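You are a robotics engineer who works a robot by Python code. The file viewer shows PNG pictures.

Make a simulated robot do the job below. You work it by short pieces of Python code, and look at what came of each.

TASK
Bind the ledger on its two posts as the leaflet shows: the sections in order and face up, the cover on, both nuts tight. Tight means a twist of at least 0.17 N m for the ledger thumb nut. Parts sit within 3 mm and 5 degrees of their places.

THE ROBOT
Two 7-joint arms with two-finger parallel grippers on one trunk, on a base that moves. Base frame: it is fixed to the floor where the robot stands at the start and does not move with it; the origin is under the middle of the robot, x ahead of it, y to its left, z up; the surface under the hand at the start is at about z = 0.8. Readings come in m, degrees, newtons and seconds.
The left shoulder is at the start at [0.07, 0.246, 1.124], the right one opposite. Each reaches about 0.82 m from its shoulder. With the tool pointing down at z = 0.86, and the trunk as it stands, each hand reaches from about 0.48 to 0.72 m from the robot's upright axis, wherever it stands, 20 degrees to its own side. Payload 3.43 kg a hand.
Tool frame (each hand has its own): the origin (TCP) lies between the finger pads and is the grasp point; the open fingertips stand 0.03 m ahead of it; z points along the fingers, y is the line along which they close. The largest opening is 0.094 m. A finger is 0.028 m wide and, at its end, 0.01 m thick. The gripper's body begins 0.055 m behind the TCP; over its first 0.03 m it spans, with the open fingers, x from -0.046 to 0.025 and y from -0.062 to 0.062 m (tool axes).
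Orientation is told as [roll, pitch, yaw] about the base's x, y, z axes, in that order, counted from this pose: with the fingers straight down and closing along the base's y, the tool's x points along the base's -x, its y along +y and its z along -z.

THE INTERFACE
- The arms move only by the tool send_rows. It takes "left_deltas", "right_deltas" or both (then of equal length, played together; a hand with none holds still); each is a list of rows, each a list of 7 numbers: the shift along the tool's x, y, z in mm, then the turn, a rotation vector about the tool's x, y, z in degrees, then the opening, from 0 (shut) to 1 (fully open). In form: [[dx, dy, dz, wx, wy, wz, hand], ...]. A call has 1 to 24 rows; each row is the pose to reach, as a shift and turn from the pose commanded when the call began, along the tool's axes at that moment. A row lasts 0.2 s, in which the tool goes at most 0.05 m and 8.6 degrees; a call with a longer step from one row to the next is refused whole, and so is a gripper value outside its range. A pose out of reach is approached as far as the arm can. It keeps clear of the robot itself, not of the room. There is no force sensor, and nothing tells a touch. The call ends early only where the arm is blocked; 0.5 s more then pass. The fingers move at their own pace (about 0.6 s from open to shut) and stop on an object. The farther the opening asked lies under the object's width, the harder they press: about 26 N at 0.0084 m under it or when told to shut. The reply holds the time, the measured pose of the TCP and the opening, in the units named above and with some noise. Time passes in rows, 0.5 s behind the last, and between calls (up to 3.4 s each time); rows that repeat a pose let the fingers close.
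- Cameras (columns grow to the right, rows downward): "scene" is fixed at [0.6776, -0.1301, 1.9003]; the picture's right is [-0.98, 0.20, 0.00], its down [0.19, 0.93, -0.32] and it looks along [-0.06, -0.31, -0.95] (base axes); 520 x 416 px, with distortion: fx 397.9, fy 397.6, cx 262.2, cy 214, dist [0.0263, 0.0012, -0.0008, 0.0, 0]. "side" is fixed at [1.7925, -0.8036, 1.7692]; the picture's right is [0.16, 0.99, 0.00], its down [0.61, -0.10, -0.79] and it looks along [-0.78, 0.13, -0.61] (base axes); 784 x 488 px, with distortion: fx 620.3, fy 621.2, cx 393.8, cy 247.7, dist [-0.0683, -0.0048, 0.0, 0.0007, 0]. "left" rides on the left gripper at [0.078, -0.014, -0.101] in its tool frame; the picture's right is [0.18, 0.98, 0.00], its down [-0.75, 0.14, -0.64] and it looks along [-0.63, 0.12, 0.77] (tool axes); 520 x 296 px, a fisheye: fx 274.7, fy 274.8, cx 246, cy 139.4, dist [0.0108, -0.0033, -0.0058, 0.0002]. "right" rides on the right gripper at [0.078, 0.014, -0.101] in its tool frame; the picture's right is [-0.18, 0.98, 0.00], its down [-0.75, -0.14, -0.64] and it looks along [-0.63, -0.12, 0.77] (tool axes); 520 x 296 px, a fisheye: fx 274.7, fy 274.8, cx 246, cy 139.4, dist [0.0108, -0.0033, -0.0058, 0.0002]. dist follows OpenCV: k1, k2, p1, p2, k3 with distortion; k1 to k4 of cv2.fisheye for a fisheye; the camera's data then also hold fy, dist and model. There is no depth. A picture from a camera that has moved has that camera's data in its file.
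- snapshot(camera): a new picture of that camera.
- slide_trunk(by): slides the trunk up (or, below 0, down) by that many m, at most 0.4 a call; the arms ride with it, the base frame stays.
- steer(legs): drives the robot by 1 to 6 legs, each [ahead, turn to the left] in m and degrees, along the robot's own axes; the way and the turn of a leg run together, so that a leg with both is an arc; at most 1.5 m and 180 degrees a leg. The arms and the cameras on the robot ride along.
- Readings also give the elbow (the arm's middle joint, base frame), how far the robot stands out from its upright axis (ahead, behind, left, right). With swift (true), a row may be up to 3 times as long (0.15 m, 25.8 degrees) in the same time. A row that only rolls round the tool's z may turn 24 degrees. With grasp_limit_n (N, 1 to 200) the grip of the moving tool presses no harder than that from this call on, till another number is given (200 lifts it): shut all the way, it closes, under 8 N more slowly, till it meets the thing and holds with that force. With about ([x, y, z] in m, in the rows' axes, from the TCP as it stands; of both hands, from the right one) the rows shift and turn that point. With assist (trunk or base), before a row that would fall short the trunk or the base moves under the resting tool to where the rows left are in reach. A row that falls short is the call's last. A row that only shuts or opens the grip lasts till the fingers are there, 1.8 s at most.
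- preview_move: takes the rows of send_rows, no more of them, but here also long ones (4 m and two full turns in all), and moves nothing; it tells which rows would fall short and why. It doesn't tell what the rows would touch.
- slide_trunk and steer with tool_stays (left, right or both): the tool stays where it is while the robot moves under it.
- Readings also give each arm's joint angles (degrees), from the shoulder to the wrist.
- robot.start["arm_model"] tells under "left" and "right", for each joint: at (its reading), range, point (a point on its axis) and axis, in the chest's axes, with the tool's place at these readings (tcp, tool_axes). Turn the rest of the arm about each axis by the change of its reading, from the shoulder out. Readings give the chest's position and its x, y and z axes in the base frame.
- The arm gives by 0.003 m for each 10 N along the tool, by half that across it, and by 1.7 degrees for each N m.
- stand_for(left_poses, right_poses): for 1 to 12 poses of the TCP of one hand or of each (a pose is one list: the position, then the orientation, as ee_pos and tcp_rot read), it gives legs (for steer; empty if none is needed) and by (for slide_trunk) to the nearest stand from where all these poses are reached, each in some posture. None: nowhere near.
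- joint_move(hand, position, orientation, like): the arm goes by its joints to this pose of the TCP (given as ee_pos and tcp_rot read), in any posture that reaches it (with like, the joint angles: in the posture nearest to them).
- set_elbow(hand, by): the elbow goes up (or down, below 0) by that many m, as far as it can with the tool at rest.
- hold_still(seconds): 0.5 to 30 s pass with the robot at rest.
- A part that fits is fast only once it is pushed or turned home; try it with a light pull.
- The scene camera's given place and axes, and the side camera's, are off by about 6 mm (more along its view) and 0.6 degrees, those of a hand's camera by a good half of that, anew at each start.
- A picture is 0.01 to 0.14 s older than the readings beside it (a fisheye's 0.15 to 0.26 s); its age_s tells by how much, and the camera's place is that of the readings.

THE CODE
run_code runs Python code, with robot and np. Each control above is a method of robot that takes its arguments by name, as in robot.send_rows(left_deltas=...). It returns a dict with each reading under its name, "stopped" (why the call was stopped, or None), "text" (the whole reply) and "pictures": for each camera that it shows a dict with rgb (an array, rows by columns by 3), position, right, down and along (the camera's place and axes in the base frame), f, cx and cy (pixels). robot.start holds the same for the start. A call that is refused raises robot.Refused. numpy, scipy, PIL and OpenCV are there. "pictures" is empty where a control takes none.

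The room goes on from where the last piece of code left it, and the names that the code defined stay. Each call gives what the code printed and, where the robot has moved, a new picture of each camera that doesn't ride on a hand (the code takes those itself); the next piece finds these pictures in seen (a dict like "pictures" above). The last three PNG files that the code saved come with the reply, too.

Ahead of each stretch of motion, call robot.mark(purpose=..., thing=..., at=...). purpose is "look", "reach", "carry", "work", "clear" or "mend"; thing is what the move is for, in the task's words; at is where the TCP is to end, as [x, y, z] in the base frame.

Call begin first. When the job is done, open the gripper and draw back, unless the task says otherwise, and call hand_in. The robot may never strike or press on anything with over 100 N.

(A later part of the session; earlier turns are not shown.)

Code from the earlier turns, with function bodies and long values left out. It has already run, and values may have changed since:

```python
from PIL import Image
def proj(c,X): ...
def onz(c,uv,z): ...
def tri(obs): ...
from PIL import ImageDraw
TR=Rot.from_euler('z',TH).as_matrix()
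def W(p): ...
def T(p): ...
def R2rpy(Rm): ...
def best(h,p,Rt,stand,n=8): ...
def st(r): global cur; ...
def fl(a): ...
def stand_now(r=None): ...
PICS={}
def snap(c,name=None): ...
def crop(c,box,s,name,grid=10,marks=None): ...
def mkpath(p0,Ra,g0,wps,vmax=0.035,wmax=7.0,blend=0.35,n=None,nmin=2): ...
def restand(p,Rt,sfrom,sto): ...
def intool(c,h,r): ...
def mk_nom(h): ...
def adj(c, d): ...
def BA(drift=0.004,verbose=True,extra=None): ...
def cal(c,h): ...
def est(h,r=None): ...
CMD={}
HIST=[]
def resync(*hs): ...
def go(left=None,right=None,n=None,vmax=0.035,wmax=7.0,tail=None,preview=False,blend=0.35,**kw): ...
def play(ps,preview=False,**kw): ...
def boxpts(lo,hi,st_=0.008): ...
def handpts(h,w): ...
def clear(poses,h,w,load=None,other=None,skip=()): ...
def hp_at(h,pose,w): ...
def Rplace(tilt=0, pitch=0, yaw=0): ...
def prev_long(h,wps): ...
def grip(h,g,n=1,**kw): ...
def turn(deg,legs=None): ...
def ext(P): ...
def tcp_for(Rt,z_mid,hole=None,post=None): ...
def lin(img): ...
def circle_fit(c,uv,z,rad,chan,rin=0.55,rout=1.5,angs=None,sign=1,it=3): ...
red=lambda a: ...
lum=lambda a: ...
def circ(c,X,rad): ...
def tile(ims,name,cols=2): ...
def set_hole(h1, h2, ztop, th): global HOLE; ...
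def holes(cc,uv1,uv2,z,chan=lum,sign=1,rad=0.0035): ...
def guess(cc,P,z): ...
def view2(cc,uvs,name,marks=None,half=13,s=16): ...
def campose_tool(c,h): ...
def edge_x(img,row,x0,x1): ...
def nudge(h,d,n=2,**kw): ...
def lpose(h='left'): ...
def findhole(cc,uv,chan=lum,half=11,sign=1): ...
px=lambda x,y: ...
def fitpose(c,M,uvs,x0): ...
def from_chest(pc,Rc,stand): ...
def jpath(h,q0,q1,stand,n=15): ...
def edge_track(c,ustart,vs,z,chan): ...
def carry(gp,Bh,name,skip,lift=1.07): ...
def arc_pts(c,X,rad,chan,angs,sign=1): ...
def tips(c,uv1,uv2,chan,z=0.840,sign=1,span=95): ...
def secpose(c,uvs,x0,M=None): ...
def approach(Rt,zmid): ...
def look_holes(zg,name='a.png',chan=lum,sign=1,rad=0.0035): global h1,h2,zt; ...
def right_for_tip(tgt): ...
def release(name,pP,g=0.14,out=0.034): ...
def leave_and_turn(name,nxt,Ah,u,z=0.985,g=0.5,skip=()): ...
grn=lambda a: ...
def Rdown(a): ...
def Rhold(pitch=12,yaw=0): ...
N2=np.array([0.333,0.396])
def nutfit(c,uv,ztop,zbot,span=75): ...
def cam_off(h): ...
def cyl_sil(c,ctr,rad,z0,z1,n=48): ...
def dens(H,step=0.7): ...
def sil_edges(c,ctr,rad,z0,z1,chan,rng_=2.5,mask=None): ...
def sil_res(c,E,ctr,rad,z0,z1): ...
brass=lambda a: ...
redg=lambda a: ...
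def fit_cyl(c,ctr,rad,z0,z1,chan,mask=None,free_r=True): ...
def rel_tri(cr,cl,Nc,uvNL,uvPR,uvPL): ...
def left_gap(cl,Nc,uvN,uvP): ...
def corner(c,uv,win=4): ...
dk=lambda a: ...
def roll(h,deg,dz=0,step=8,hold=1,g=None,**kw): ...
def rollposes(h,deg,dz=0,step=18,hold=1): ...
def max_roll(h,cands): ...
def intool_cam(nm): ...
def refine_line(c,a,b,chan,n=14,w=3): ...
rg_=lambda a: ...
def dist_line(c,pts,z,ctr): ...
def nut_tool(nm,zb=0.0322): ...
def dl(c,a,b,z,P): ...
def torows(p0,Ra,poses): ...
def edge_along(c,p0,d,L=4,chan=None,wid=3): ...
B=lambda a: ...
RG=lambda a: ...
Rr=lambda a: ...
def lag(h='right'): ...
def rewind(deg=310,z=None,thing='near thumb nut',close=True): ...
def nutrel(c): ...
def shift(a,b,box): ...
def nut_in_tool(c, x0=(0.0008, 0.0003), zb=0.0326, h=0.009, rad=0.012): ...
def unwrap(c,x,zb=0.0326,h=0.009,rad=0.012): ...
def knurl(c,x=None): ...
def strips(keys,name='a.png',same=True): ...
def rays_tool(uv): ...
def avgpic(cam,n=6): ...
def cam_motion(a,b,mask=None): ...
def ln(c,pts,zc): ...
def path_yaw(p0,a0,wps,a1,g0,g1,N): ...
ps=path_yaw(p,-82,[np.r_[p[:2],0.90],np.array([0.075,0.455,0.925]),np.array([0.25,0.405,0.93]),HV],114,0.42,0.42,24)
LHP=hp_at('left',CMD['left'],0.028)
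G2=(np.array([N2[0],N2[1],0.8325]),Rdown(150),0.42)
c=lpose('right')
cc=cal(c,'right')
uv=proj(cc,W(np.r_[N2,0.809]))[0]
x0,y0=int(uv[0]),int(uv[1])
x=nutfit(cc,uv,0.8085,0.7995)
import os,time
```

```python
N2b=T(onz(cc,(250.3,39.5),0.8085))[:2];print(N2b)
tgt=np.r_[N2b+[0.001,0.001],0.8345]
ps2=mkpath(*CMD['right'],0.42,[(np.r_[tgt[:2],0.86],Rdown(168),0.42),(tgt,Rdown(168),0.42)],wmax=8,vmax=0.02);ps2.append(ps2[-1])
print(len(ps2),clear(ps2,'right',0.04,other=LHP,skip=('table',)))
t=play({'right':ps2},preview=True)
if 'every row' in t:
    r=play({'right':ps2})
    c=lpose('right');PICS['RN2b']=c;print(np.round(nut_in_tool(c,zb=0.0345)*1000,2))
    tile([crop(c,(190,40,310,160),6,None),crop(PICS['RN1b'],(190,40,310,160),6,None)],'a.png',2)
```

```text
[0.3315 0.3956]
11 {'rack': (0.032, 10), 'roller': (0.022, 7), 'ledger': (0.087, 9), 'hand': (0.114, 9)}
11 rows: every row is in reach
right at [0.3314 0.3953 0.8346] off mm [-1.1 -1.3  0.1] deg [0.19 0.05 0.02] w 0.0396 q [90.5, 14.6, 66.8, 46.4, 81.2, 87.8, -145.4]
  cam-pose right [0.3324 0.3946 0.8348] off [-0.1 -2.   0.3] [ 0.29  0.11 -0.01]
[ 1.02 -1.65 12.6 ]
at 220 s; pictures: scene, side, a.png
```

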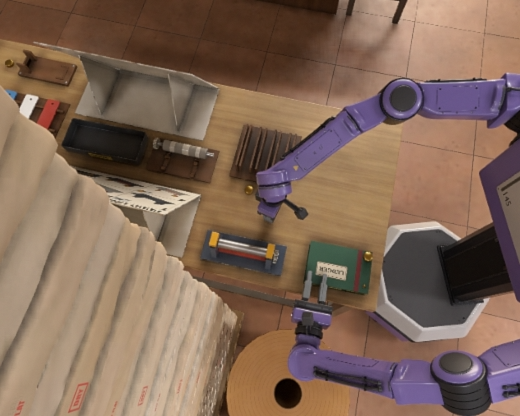

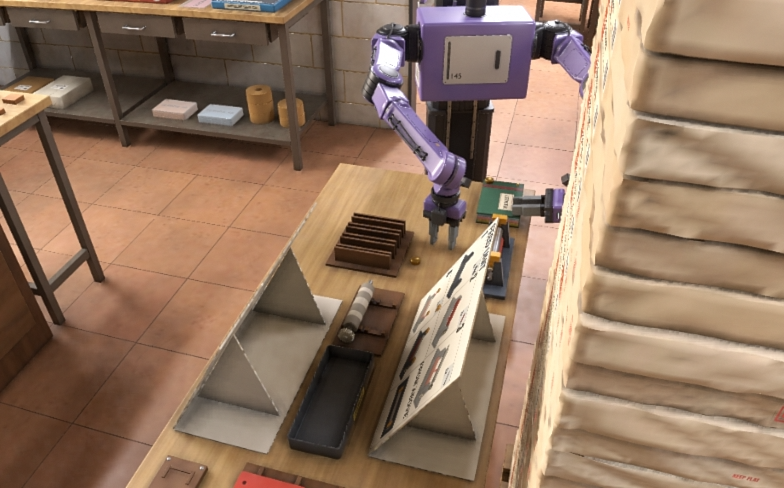

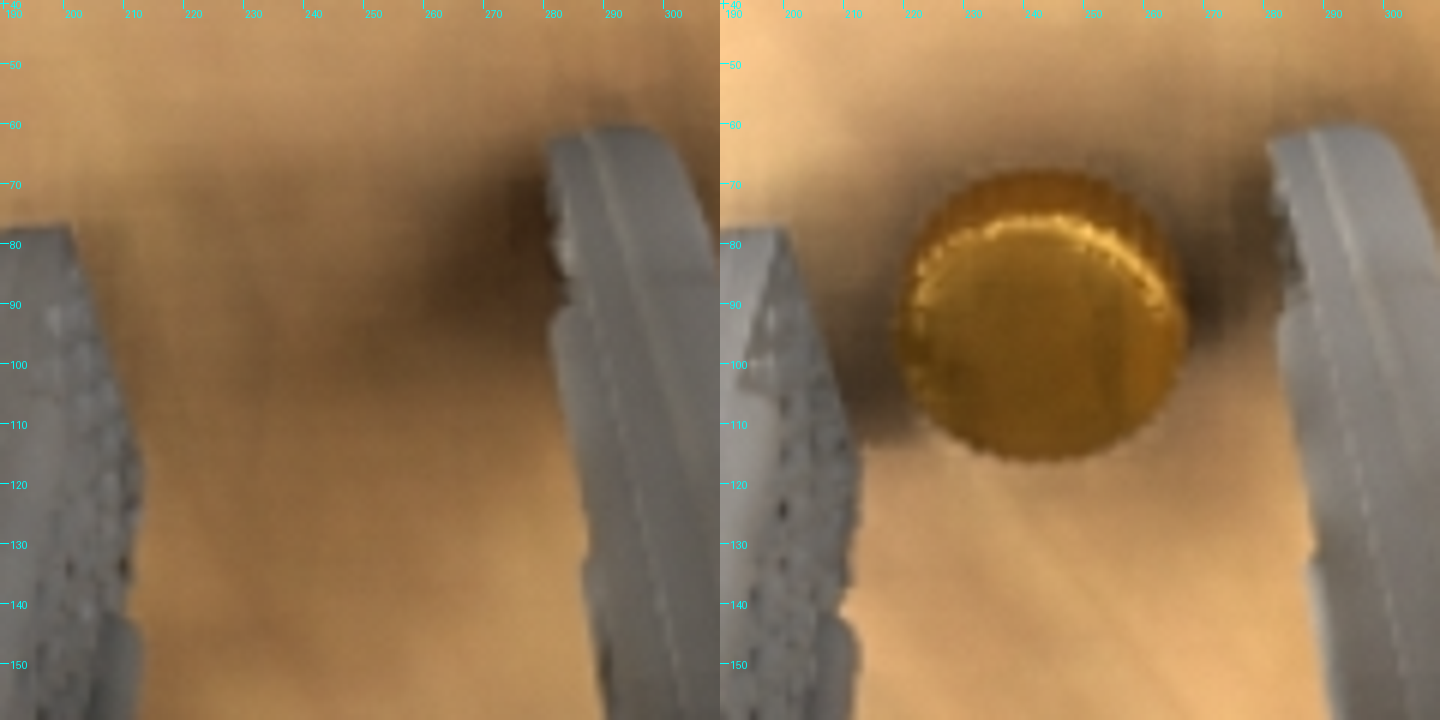

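```python
print(r['text'])
print([(np.round(q[0],4).tolist(),round(float(np.degrees(np.arctan2(q[1][1,0],q[1][0,0]))))) for q in ps2])
cs=avgpic('scene',4);cd=avgpic('side',4);cr=avgpic('right',3);cl=avgpic('left',3)
PICS.update(M_s=cs,M_d=cd,M_r=cr,M_l=cl)
X,res=tri([(cal(cs,'scene') if False else cs,(250,189.5)),(cd,(415.5,260.5))]);print(T(X),res)
tile([crop(cs,(225,165,285,225),10,None),crop(cd,(385,230,445,290),10,None)],'a.png',2)
crop(cr,(0,0,520,296),2,'b.png',50);crop(cl,(0,0,260,148),4,'c.png',20);
```

```text
clock: 219.8
left_ee_pos: [0.516, -0.2461, 0.8524]
left_tcp_rot: [-0.8, 80.4, 66.5]
left_gripper_width: 0.0281
left_joint angles: [87.4, 14.6, 34.2, 46.4, 68.2, -101.5, 82.4]
left_elbow: [0.3282, 0.0088, 1.0813]
right_ee_pos: [0.5814, -0.4799, 0.8352]
right_tcp_rot: [0.2, 0.1, -36.8]
right_gripper_width: 0.0396
right_joint angles: [90.5, 14.6, 66.8, 46.4, 81.2, 87.8, -145.4]
right_elbow: [0.2737, -0.5825, 1.1084]
right joints allow a turn about the tool's z of: [320.0, -20.0]
trunk travel left (down, up): [-0.698, 0.142]
robot x, y, heading: [-0.0487, -0.2566, -5.8]
stands out: [0.7, 0.272, 0.376, 0.37]
chest position: [-0.0552, -0.2559, 1.1174]
chest axes: [[0.995, -0.0995, 0.0007], [0.0995, 0.995, 0.0001], [-0.0007, 0.0, 1.0]]
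[([0.3292, 0.3941, 0.9124], 117), ([0.3296, 0.3945, 0.9054], 123), ([0.3301, 0.3948, 0.8977], 131), ([0.3306, 0.3952, 0.89], 139), ([0.3311, 0.3956, 0.8823], 146), ([0.3315, 0.3959, 0.8746], 154), ([0.332, 0.3963, 0.8669], 161), ([0.3324, 0.3966, 0.8562], 167), ([0.3325, 0.3966, 0.8408], 168), ([0.3325, 0.3966, 0.8345], 168), ([0.3325, 0.3966, 0.8345], 168)]
[0.409  0.3395 0.8078] [array([-0.5,  1.7]), array([-1.9, -1. ])]
at 220 s; pictures: a.png, b.png, c.png
```

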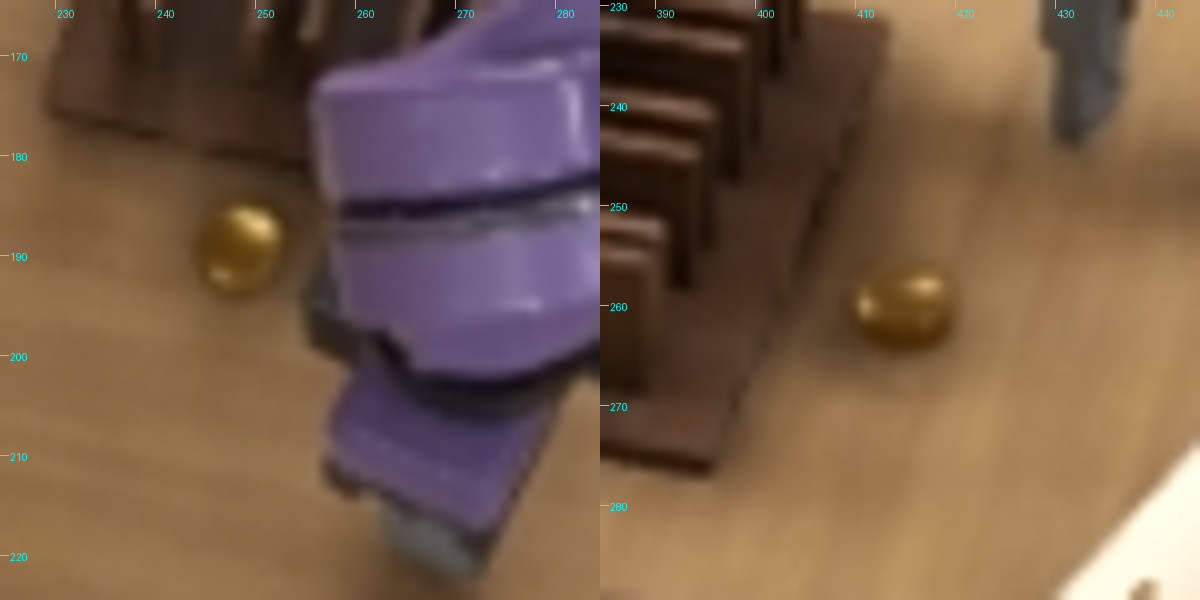

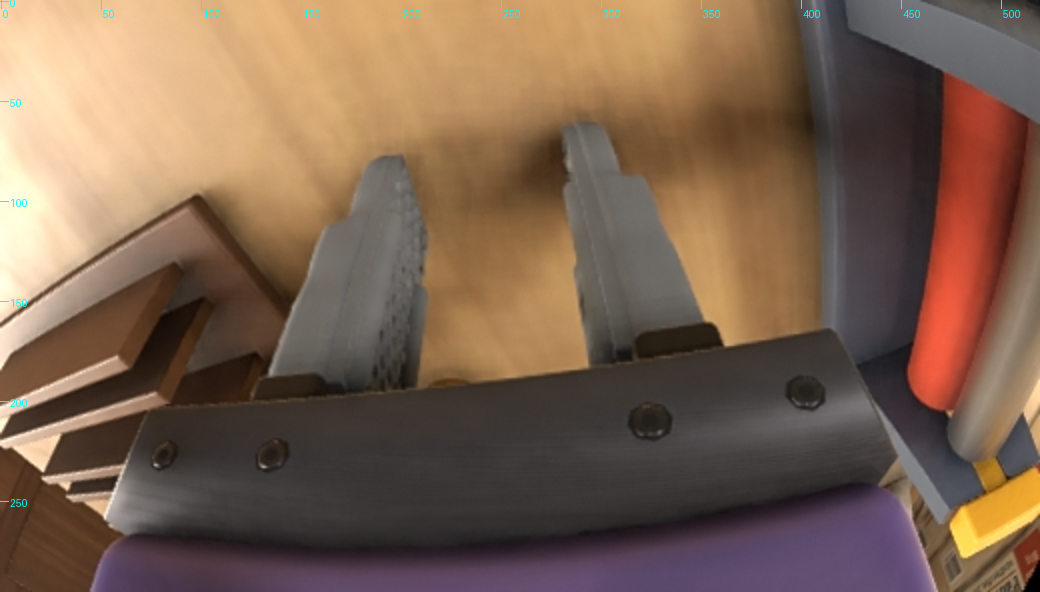

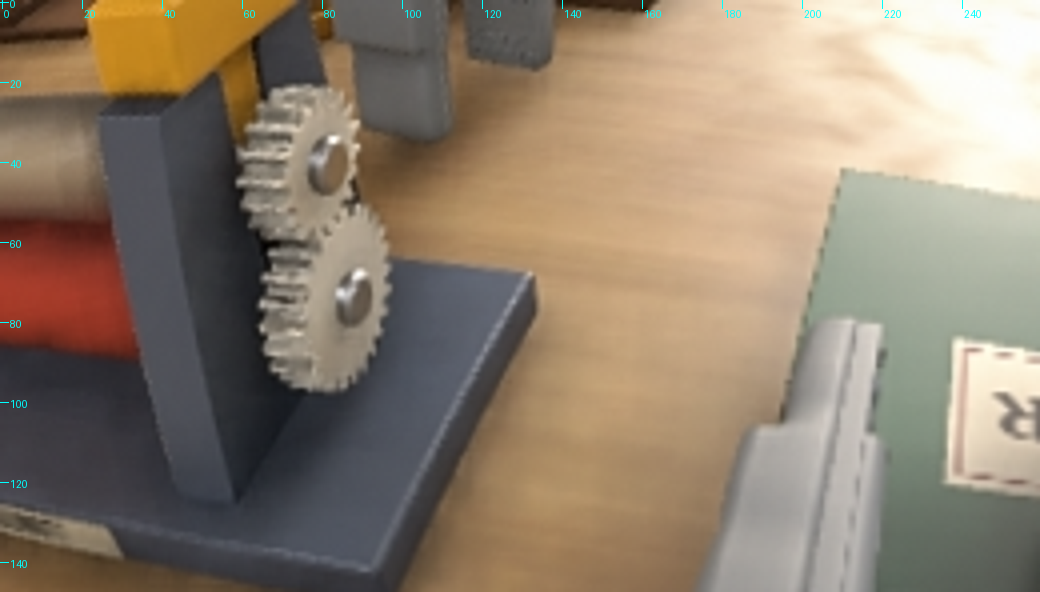

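```python
for nm,cm,uv in(('scene',cs,(248.3,189.3)),('side',cd,(415,260))):
    print(nm,T(onz(cm,uv,0.806)))
print('old place in these cams:',T(onz(cs,(272.7,212.3),0.806)),T(onz(cd,(443,243.3),0.806)))
ccr=cal(cr,'right');print('near rim from hand cam',T(onz(ccr,(224,188.5),0.80)))
print('rack base corner/edge',[T(onz(ccr,u,0.805)) for u in[(98,98),(145,150)]])
N2c=np.array([0.411,0.338])
for a in(100,115):
  for z in(0.86,0.8325):
    pp=[(np.r_[CMD['right'][0][:2],0.875],Rdown(160),0.55),(np.r_[N2c,0.875],Rdown(a),0.55),(np.r_[N2c,z],Rdown(a),0.55)]
    print(a,z,robot.preview_move(right_deltas=torows(*CMD['right'],pp))['text'],clear(pp[-1:],'right',0.05,skip=('table',)))
```

```text
scene [0.4141 0.3338 0.806 ]
side [0.4078 0.3428 0.806 ]
old place in these cams: [0.328  0.3874 0.806 ] [0.3231 0.3954 0.806 ]
near rim from hand cam [0.4036 0.348  0.8   ]
rack base corner/edge [array([0.2993, 0.3165, 0.805 ]), array([0.3448, 0.3198, 0.805 ])]
100 0.86 right hand would fall short: row 2, 3 (row 2: the arm is stretched; short by 0.022 m and 13.0 degrees; no clear posture reaches the last pose from here; it does with the base 0.1 m ahead and 0.0 to the left; it does with the tool turned by [15.0, -26.0, 0.0] degrees about the base axes; with assist the robot looks for a place from which the rows are in reach) {'rack': (0.001, 0), 'roller': (0.047, 0), 'leaf1': (0.079, 0)}
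100 0.8325 right hand would fall short: row 2, 3 (row 2: the arm is stretched; short by 0.022 m and 13.0 degrees; no clear posture reaches the last pose from here; it does with the base 0.1 m ahead and 0.0 to the left; it does with the tool turned by [15.0, -26.0, 0.0] degrees about the base axes; with assist the robot looks for a place from which the rows are in reach) {'rack': (0.001, 0), 'roller': (0.033, 0), 'leaf1': (0.079, 0)}
115 0.86 right hand would fall short: row 2, 3 (row 2: the arm is stretched; short by 0.021 m and 10.0 degrees; no clear posture reaches the last pose from here; it does with the base 0.1 m ahead and 0.0 to the left; it does with the tool turned by [0.0, -30.0, 0.0] degrees about the base axes; with assist the robot looks for a place from which the rows are in reach) {'rack': (0.0, 0), 'roller': (0.047, 0), 'leaf1': (0.081, 0)}
115 0.8325 right hand would fall short: row 2, 3 (row 2: the arm is stretched; short by 0.021 m and 10.0 degrees; no clear posture reaches the last pose from here; it does with the base 0.1 m ahead and 0.0 to the left; it does with the tool turned by [0.0, -30.0, 0.0] degrees about the base axes; with assist the robot looks for a place from which the rows are in reach) {'rack': (0.0, 0), 'roller': (0.032, 0), 'leaf1': (0.081, 0)}
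at 220 s; pictures: scene, side
```

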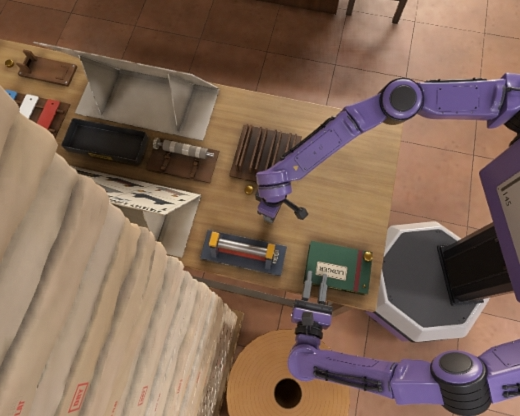

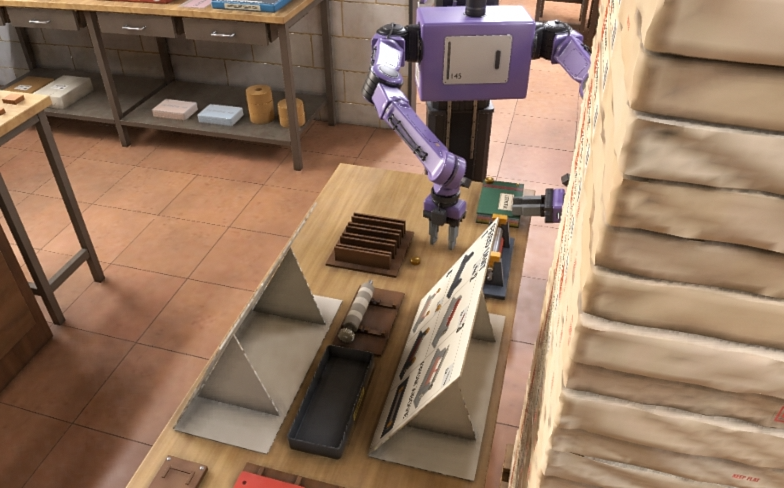

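```python
N2c=np.array([0.416,0.343])
g=globals();print([k for k,v in g.items() if callable(v) and not k.startswith('_') and getattr(v,'__module__','')in('__main__',None,'builtins') ][:150])
ca=cal(PICS['A1'],'right')
for z in(0.1,0.2,0.3): print(z,[np.round(T(onz(ca,u,z))[:2],3) for u in[(337,1),(372,18),(430,3)]])
crop(PICS['A1'],(300,0,520,150),4,'a.png',20);crop(PICS['M_l'],(380,130,520,296),5,'b.png',20);
```

```text
['save', 'camR', 'proj', 'ray', 'onz', 'tri', 'plane_view', 'sa', 'sb', 'rr', 'll', 'topview', 'W', 'T', 'rpy2R', 'R2rpy', 'axesR', 'rotm', 'fk', 'ik', 'to_chest', 'ikall', 'margin', 'best', 'ik_ns', 'sim', 'lookpose', 'manifold', 'show', 'st', 'brief', 'fl', 'pose_t', 'stand_now', 'jm', 'snap', 'crop', 'B', 'mkpath', 'torows', 'restand', 'camfrom', 'nomcam', 'onplane', 'intool', 'fk_t', 'sheet', 'mk_nom', 'adj', 'shift', 'BA', 'cal', 'est', 'resync', 'go', 'play', 'boxpts', 'handpts', 'clear', 'hp_at', 'Rplace', 'prev_long', 'grip', 'turn', 'ext', 'tcp_for', 'lin', 'circle_fit', 'red', 'lum', 'circ', 'tile', 'set_hole', 'holes', 'guess', 'view2', 'campose_tool', 'edge_x', 'nudge', 'lpose', 'findhole', 'px', 'fitpose', 'from_chest', 'jpath', 'Rr', 'edge_track', 'carry', 'arc_pts', 'tips', 'secpose', 'approach', 'look_holes', 'right_for_tip', 'release', 'leave_and_turn', 'grn', 'Rdown', 'Rhold', 'nutfit', 'cam_off', 'cyl_sil', 'dens', 'sil_edges', 'sil_res', 'brass', 'redg', 'fit_cyl', 'rel_tri', 'left_gap', 'corner', 'dk', 'roll', 'rollposes', 'max_roll', 'intool_cam', 'refine_line', 'rg_', 'dist_line', 'nut_tool', 'dl', 'f', 'edge_along', 'RG', 'lag', 'rewind', 'nutrel', 'ln', 'nut_in_tool', 'unwrap', 'knurl', 'strips', 'rays_tool', 'cam_motion', 'avgpic', 'path_yaw']
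0.1 [array([-0.23 ,  0.571]), array([-0.359,  0.62 ]), array([-0.584,  0.537])]
0.2 [array([-0.197,  0.55 ]), array([-0.311,  0.594]), array([-0.51 ,  0.521])]
0.3 [array([-0.165,  0.53 ]), array([-0.264,  0.568]), array([-0.437,  0.504])]
at 220 s; pictures: a.png, b.png
```

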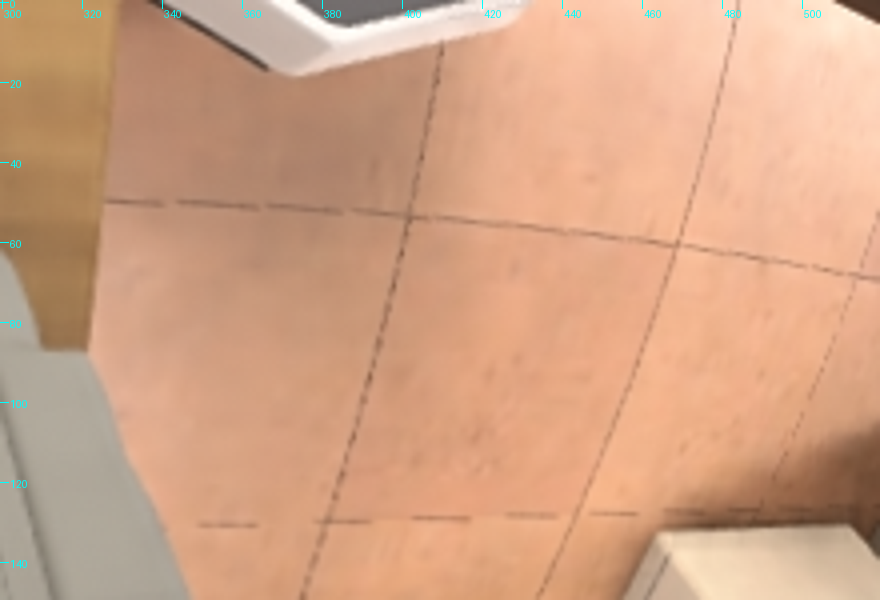

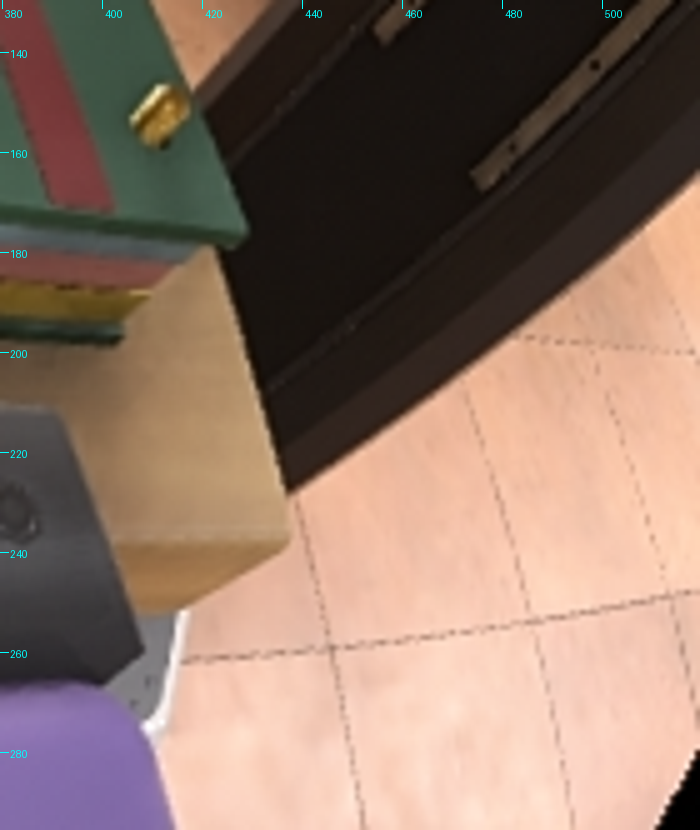

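```python
ks=[k for k in PICS if not k.startswith(('LH','RN1','S','A','ov','M_'))];print(ks)
ims=[]
for k in ks[:48]:
    v=PICS[k]
    if not isinstance(v,dict) or 'rgb' not in v: continue
    im=Image.fromarray(v['rgb']).resize((260,148));ImageDraw.Draw(im).text((3,3),k,fill=(255,0,0));ims.append(im)
tile(ims,'a.png',6)
crop(cs,(280,190,520,380),5,'b.png',20);
print(stand_now())
```

```text
['L0', 'R0', 'D0', 'D1', 'Lleaf', 'Lpre1', 'RA1', 'D2', 'Lg1', 'Lh1a', 'Lh1b', 'RB1', 'LB1', 'RB1b', 'LB1b', 'RB1c', 'LB1c', 'RB1d', 'RB1e', 'LB1e', 'RB1f', 'RB1g', 'LB1g', 'RB1h', 'RB1i', 'LB1i', 'RB1j', 'LB1j', 'RB1k', 'LB1k', 'RB1l', 'RP1', 'RP2', 'RP3', 'LB1m', 'LB1n', 'RP4', 'LB1o', 'RP5', 'RB1z', 'Lpre2', 'Lh2a', 'RB2', 'Rafter', 'Lpre3', 'Lh3a', 'RB3', 'Lpre4', 'Lh4a', 'RB4', 'Lh4b', 'l_pull2', 'r_pull2', 'RN2a', 'RN2b']
(np.float64(-0.3391340013165007), np.float64(0.3315234669688705), np.float64(19.089406862500358), np.float64(1.1174))
at 220 s; pictures: a.png, b.png
```

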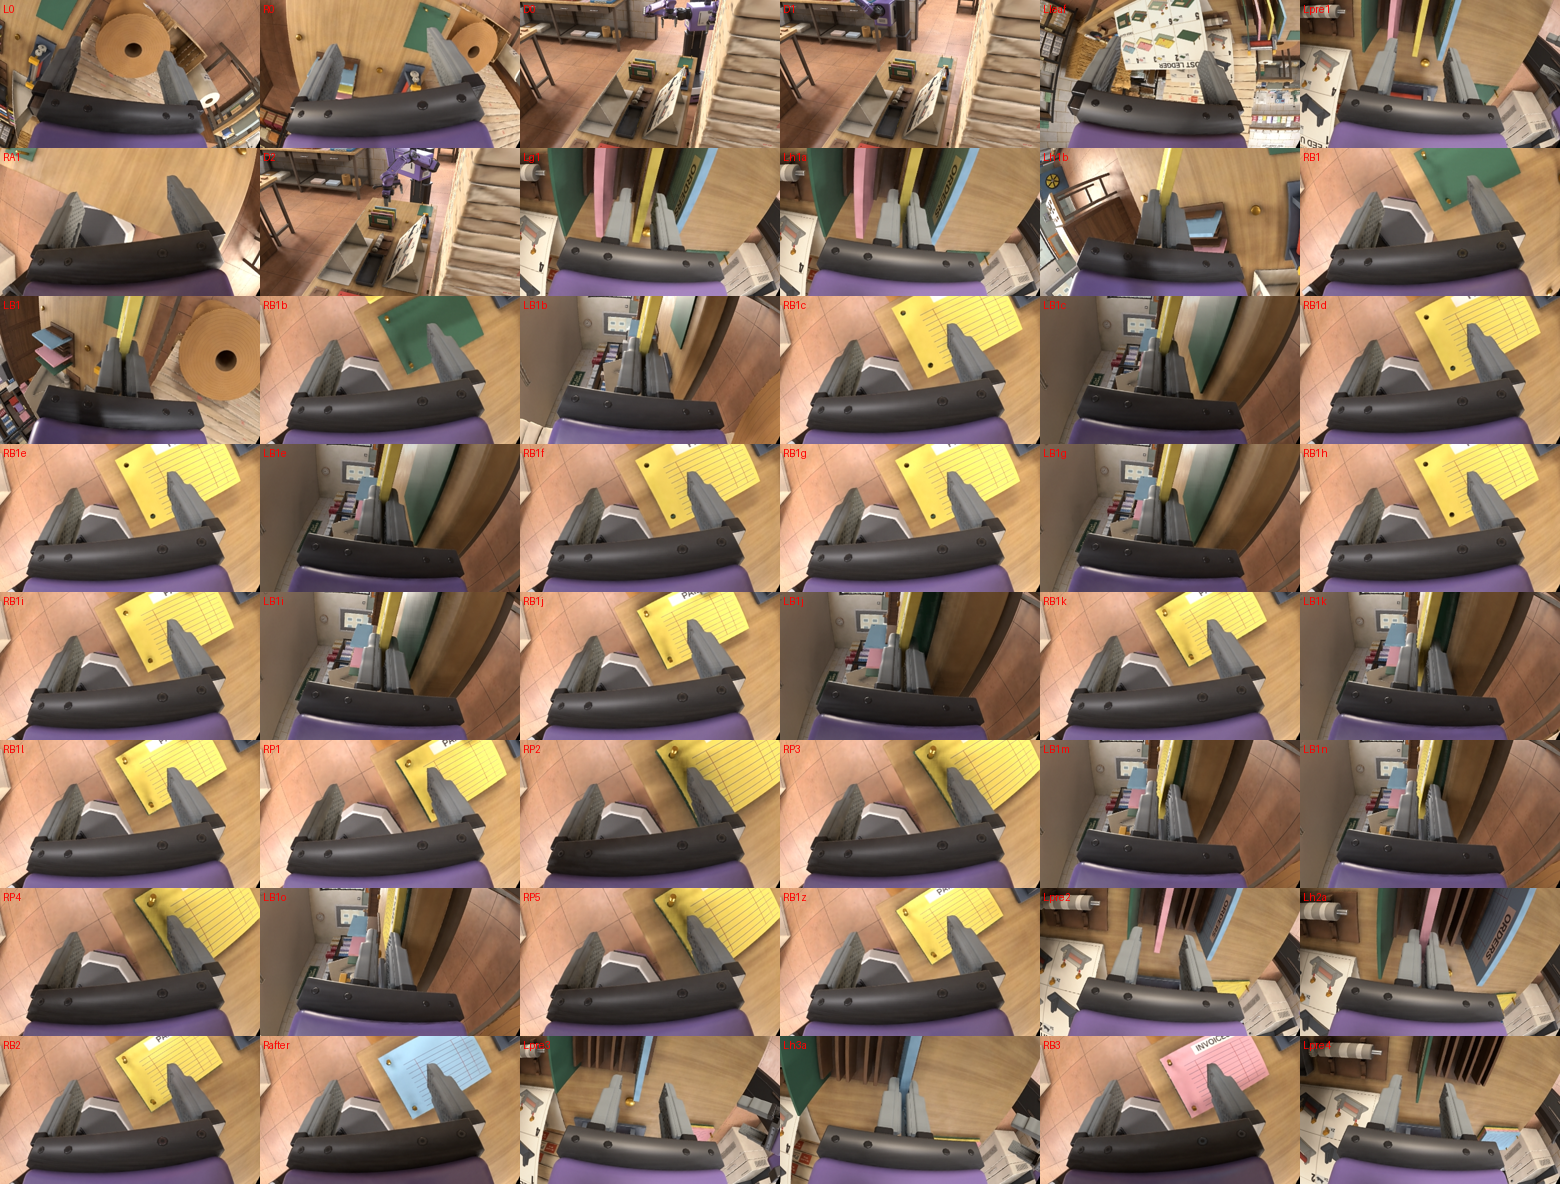

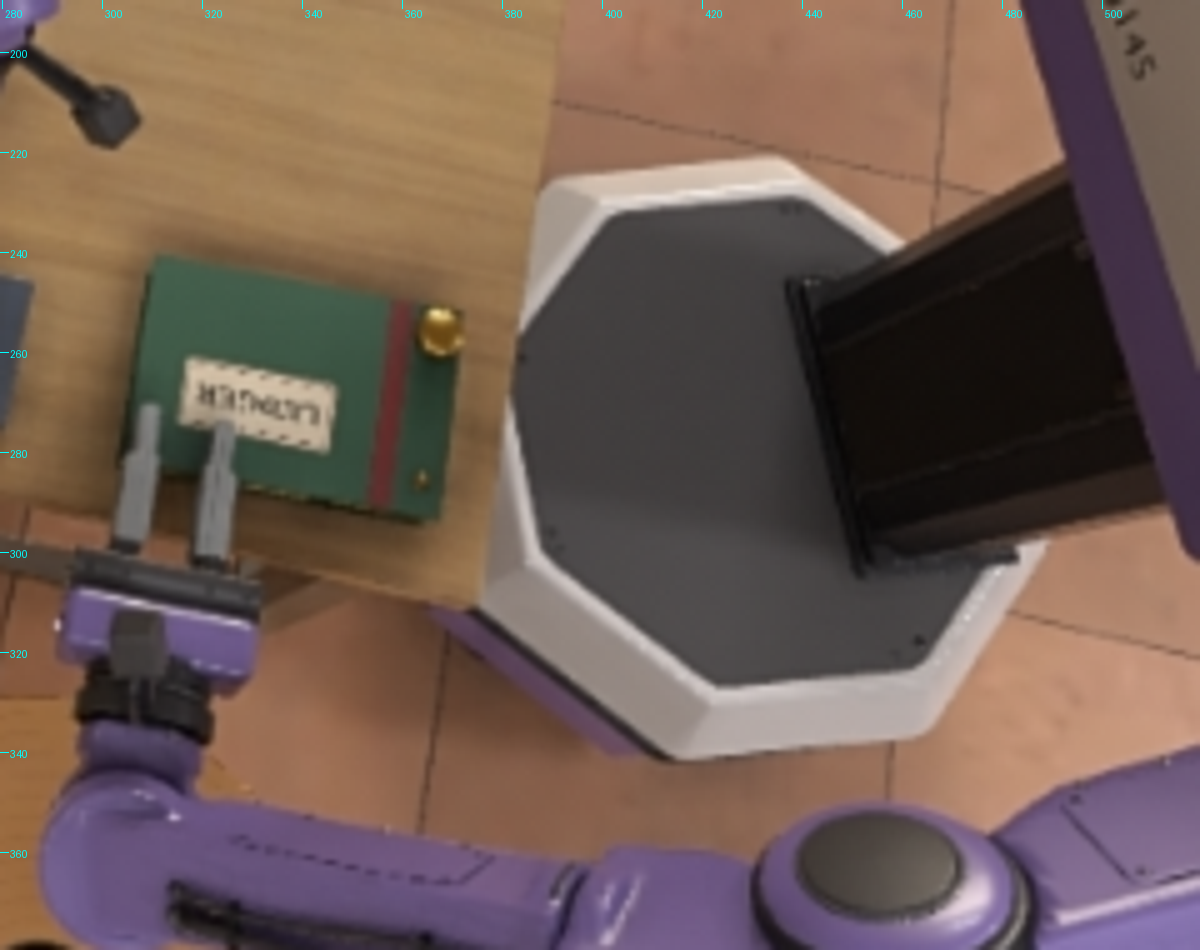

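```python
top=[(401,232),(441,229),(383,259),(387,300),(422,327),(463,324)];low=[(390,227),(436,222),(374,311),(414,341),(465,336)]
for z in(0.2,0.25,0.3):
    P=np.array([T(onz(cs,u,z))[:2] for u in top]);print(z,'centre',np.round((P[0]+P[5])/2,3),np.round((P[1]+P[4])/2,3),'rim radii',np.round([np.linalg.norm(T(onz(cs,u,z-0.05))[:2]-[-0.339,0.3315]) for u in low],3))
print('leg at floor/low',[np.round(T(onz(cs,(338,312),z)),3) for z in(0.1,0.2,0.3,0.4)])
s0=stand_now();hd=np.radians(s0[2]);dv=np.array([np.cos(hd),np.sin(hd)])
for d in(0.04,0.05,0.06):
    s1=(s0[0]+d*dv[0],s0[1]+d*dv[1],s0[2],s0[3])
    print(d,[None if q is None else np.round(q).tolist() for q in [best('right',np.r_[N2c,0.8325],Rdown(94),s1),best('right',np.r_[0.048,0.55,0.868],Rdown(228),s1),best('right',np.r_[0.048,0.55,0.868],Rdown(-82),s1),best('left',*CMD['left'],s1)]])
pz=lambda p,Rt:fl(np.r_[W(p),R2rpy(TR@Rt)])
try: print(robot.stand_for(left_poses=[pz(*CMD['left'])],right_poses=[pz(np.r_[N2c,0.8325],Rdown(94)),pz(np.r_[N2c,0.89],Rdown(94))])['text'])
except Exception as e: print(e)
```

```text
0.2 centre [-0.36   0.312] [-0.365  0.31 ] rim radii [0.271 0.291 0.249 0.255 0.274]
0.25 centre [-0.342  0.325] [-0.346  0.323] rim radii [0.264 0.269 0.263 0.26  0.262]
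0.3 centre [-0.323  0.338] [-0.327  0.336] rim radii [0.26  0.248 0.277 0.267 0.252]
leg at floor/low [array([-0.018,  0.538,  0.1  ]), array([-0.002,  0.549,  0.2  ]), array([0.014, 0.561, 0.3  ]), array([0.03 , 0.573, 0.4  ])]
0.04 [[73.0, 15.0, 118.0, 33.0, 28.0, 107.0, -94.0], [91.0, 6.0, 80.0, 95.0, 61.0, 96.0, -149.0], [83.0, 7.0, 87.0, 95.0, -64.0, -105.0, 43.0], [73.0, 33.0, 77.0, 63.0, 19.0, -85.0, 90.0]]
0.05 [[91.0, 19.0, 61.0, 41.0, 87.0, 87.0, -81.0], [96.0, 5.0, 75.0, 97.0, 68.0, 90.0, -145.0], [64.0, 6.0, 104.0, 97.0, 19.0, 129.0, 140.0], [66.0, 36.0, 88.0, 67.0, 9.0, -84.0, 94.0]]
0.06 [[101.0, 16.0, 38.0, 48.0, 113.0, 76.0, -79.0], [121.0, -6.0, 55.0, 99.0, -41.0, -61.0, 71.0], [83.0, 8.0, 87.0, 99.0, -64.0, -105.0, 46.0], [57.0, 37.0, 102.0, 70.0, -3.0, -85.0, 101.0]]
legs: [[0.0, 45.0], [0.1061, 0.0], [0.0, -45.0]]
by: -0.1
at 220 s; pictures: scene, side
```

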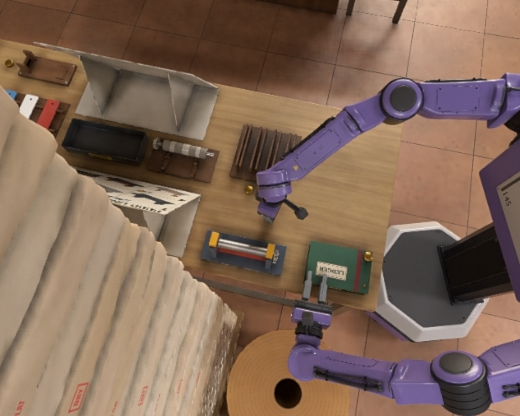

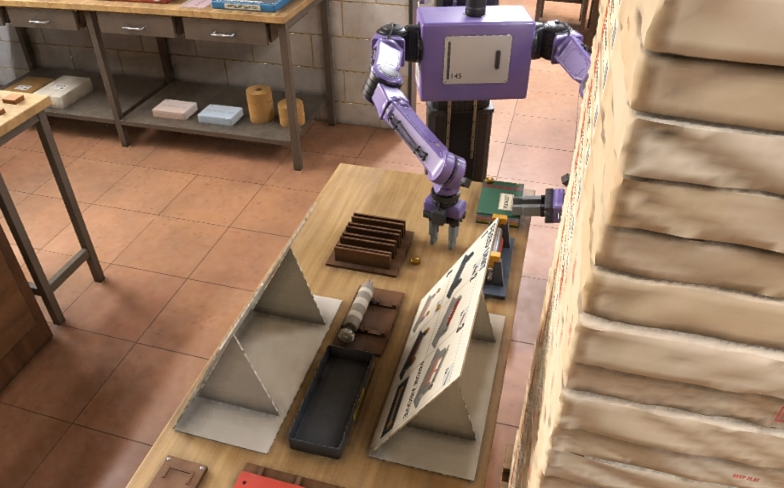

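```python
hd=np.radians(s0[2]+2);s1=(s0[0]+0.04*np.cos(hd),s0[1]+0.04*np.sin(hd),s0[2]+4,s0[3])
print([None if q is None else np.round(q).tolist() for q in [best('right',np.r_[N2c,0.8325],Rdown(94),s1),best('left',*CMD['left'],s1)]])
pp,RR=restand(np.r_[N2c+[0,0.003],0.90],Rdown(95),s1,s0);print(pp)
p,Rt=CMD['right']
ps=mkpath(p,Rt,0.42,[(p+[0,0,0.03],Rdown(162),0.45),(np.r_[(p[:2]+pp[:2])/2,0.90],Rdown(130),0.6),(pp,RR,0.6)],wmax=8,vmax=0.025)
print(len(ps),clear(ps,'right',0.056,skip=('table',)))
t=play({'right':ps},preview=True)
if 'every row' in t:
    robot.mark(purpose="mend",thing="second thumb nut (knocked out of reach; go after it)",at=fl(W(np.r_[N2c,0.90])))
    r=play({'right':ps})
    L0=CMD['left']
    r=st(robot.steer(legs=[[0.04,4.0]],tool_stays='left'));HIST.append(r);print(r['text'])
    print(stand_now(),est('left')[0],L0[0],est('right')[0])
    snap('right');c=avgpic('right',3);PICS['RN2c']=c;PICS['LH30']=avgpic('left',3)
    crop(c,(0,0,520,296),2,'a.png',50);crop(PICS['LH30'],(0,0,520,296),2,'b.png',50)
```

```text
[[103.0, -6.0, -23.0, 46.0, 47.0, -72.0, 116.0], [92.0, 12.0, 31.0, 56.0, 69.0, -96.0, 76.0]]
[0.3769 0.2815 0.9   ]
12 {'rack': (0.002, 4), 'roller': (0.022, 0), 'ledger': (0.095, 0)}
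12 rows: every row is in reach
right at [0.3759 0.2805 0.9003] off mm [-1.1 -1.   0.3] deg [ 0.19 -0.19  0.12] w 0.0562 q [97.9, 29.0, 66.4, 51.0, 79.6, 94.7, -81.7]
clock: 224.4
left_ee_pos: [0.5167, -0.2452, 0.8533]
left_tcp_rot: [-1.1, 80.3, 66.3]
left_gripper_width: 0.0281
left_joint angles: [91.5, 13.5, 33.2, 57.4, 65.8, -95.1, 75.8]
left_elbow: [0.3525, 0.0301, 1.1007]
right_ee_pos: [0.637, -0.5596, 0.9008]
right_tcp_rot: [0.2, 0.2, -109.5]
right_gripper_width: 0.0562
right_joint angles: [98.0, 29.0, 66.4, 51.1, 79.7, 94.7, -81.6]
right_elbow: [0.3122, -0.6315, 1.1449]
trunk travel left (down, up): [-0.698, 0.142]
robot x, y, heading: [-0.0127, -0.26, -1.6]
stands out: [0.717, 0.272, 0.372, 0.436]
chest position: [-0.0129, -0.2592, 1.1191]
chest axes: [[0.9996, -0.0286, 0.0006], [0.0286, 0.9996, 0.0003], [-0.0006, -0.0003, 1.0]]
(np.float64(-0.29935082210248626), np.float64(0.3462706243771852), np.float64(23.161132082826356), np.float64(1.1191)) [0.1751 0.5813 0.8537] [0.1747 0.5797 0.8501] [0.4164 0.3463 0.9016]
at 224 s; pictures: scene, side, a.png, b.png
```

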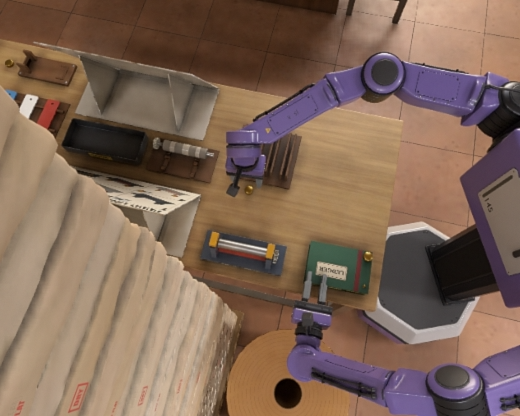

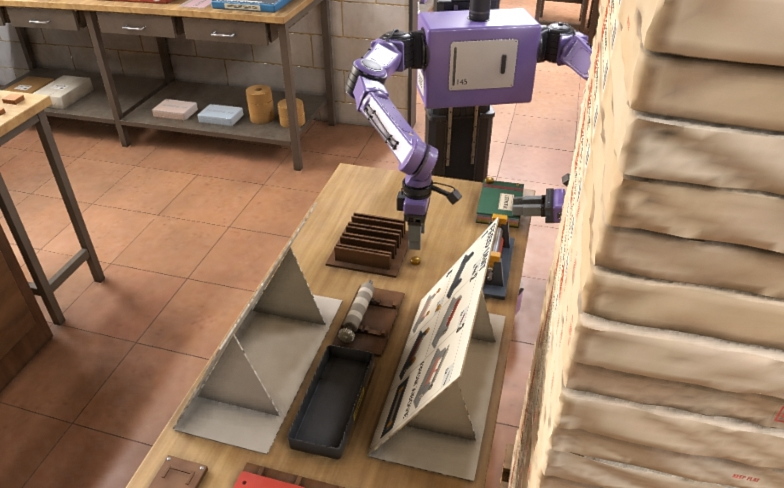

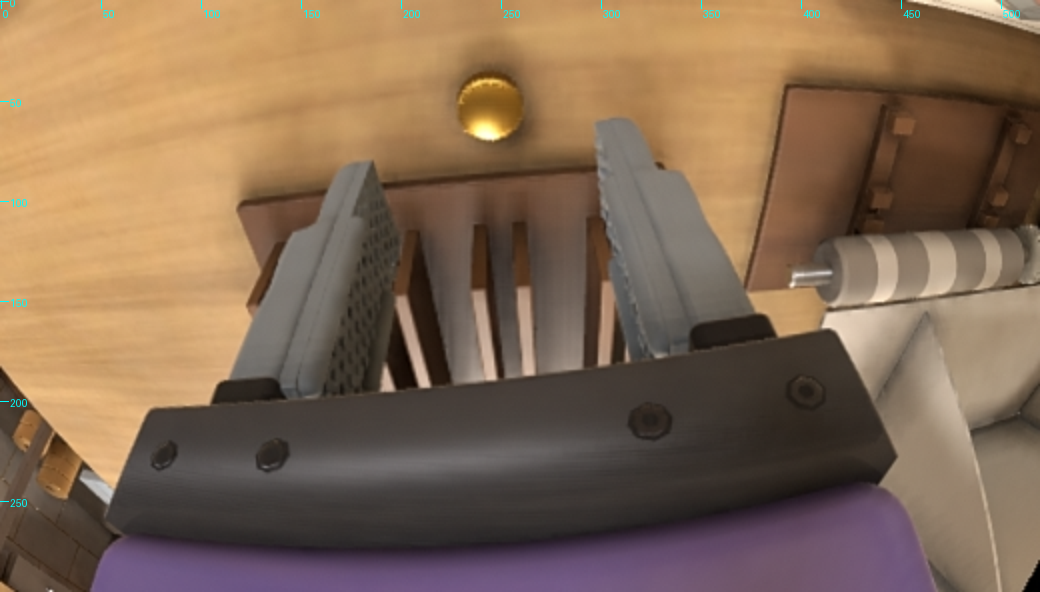

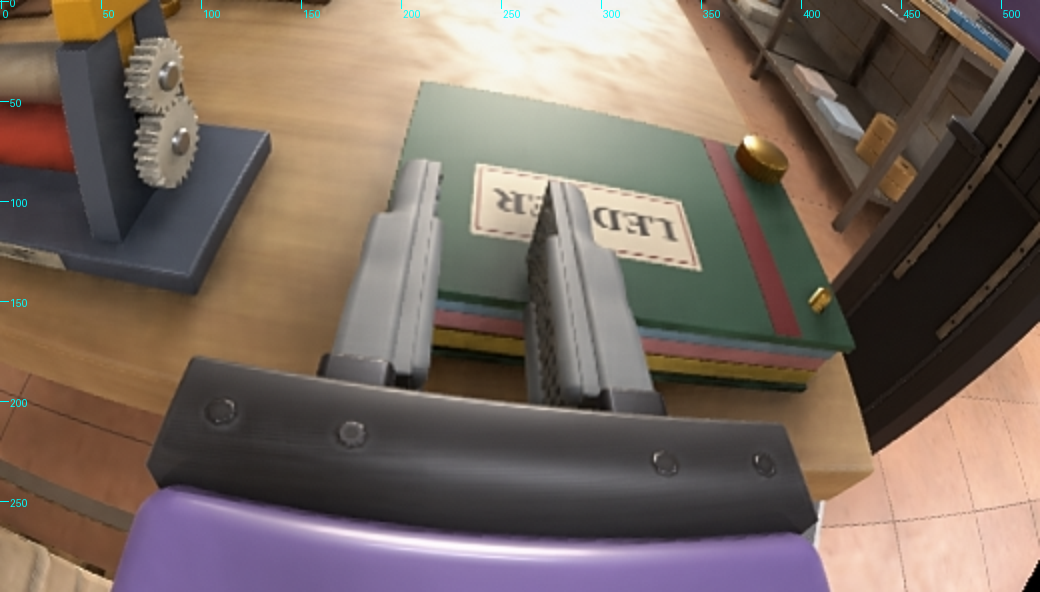

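```python
s1=stand_now();CMD['right']=restand(pp,RR,s0,s1);print(CMD['right'][0],est('right')[0],campose_tool(c,'right')[0])
cc=cal(c,'right');x=nutfit(cc,(245,54),0.8092,0.7995)
print(T(onz(cc,(245,54.5),0.8092)))
e=[T(onz(cc,u,0.805)) for u in[(122,100.5),(200,90.5),(290,84)]];print(e,np.degrees(np.arctan2(*(e[2]-e[0])[1::-1])))
print('slat ends',[np.round(T(onz(cc,u,0.858)),3) for u in[(200,146),(239,142),(260,142),(297,141)]],[np.round(T(onz(cc,u,0.805)),3) for u in[(203,115),(240,112),(260,111)]])
crop(c,(215,25,275,95),10,'a.png',10,[proj(cc,W(np.r_[x[:2],0.8092]))[0]]);
tile([crop(robot.start['pictures']['scene'],(220,110,320,210),6,None),crop(cs,(220,110,320,210),6,None),crop(seen['scene'],(220,110,320,210),6,None)],'b.png',3)
```

```text
[0.4185 0.3473 0.9017] [0.4164 0.3463 0.9016] [0.4163 0.3452 0.9015]
nut [0.4159 0.3411 0.012 ] med res 0.00027737497085253155
[0.4162 0.3414 0.8092]
[array([0.3055, 0.3121, 0.805 ]), array([0.3769, 0.3124, 0.805 ]), array([0.4492, 0.3114, 0.805 ])] -0.2776267564675699
slat ends [array([0.381, 0.299, 0.858]), array([0.408, 0.3  , 0.858]), array([0.422, 0.299, 0.858]), array([0.447, 0.297, 0.858])] [array([0.375, 0.288, 0.805]), array([0.407, 0.288, 0.805]), array([0.424, 0.287, 0.805])]
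at 224 s; pictures: a.png, b.png
```

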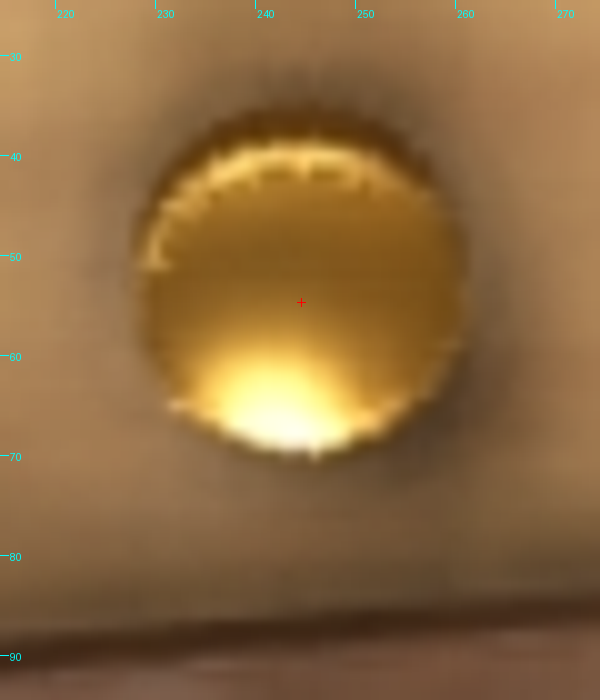

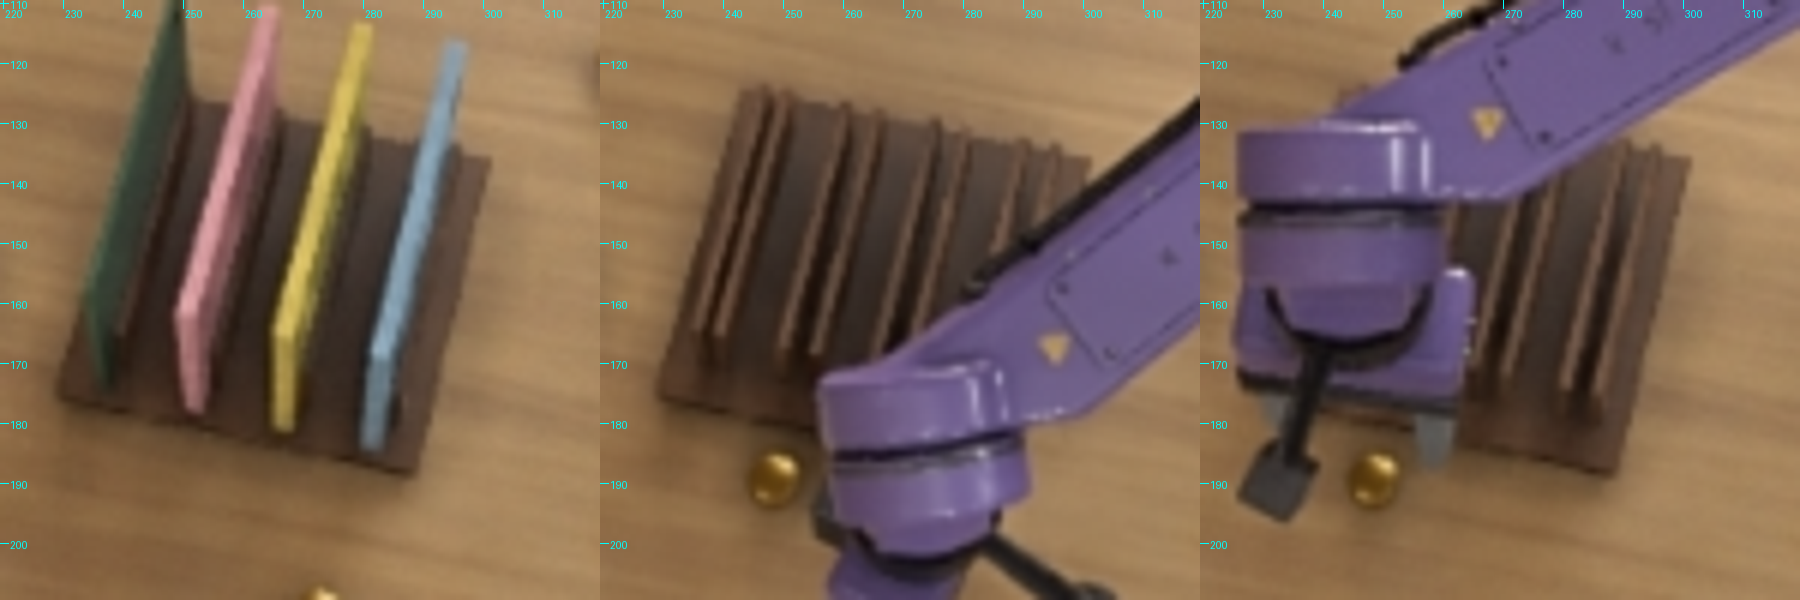

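```python
N2c=np.array([0.416,0.3412]);Rt=CMD['right'][1]
tgt=np.r_[N2c+[0.0018,0.0018],0.8335]
ps=mkpath(*CMD['right'],0.6,[(np.r_[tgt[:2],0.875],Rt,0.6),(tgt,Rt,0.6)],vmax=0.011);ps.append(ps[-1])
t=play({'right':ps},preview=True)
if 'every row' in t:
    robot.mark(purpose="reach",thing="second thumb nut",at=fl(W(tgt)))
    r=play({'right':ps})
    c=lpose('right');PICS['RN2d']=c;print(np.round(nut_in_tool(c,zb=0.0335,h=0.0098)*1000,2))
    tile([crop(c,(180,40,320,160),6,None),crop(PICS['RN1b'],(180,40,320,160),6,None)],'a.png',2)
```

```text
9 rows: every row is in reach
right at [0.4169 0.342  0.8335] off mm [-0.9 -1.   0. ] deg [ 0.15 -0.09  0.06] w 0.0562 q [90.5, 27.8, 67.1, 48.0, 80.5, 87.4, -79.8]
  cam-pose right [0.4167 0.3414 0.8342] off [-1.1 -1.6  0.7] [ 0.27 -0.14  0.08]
[ 2.58 -0.5  12.55]
at 226 s; pictures: scene, side, a.png
```

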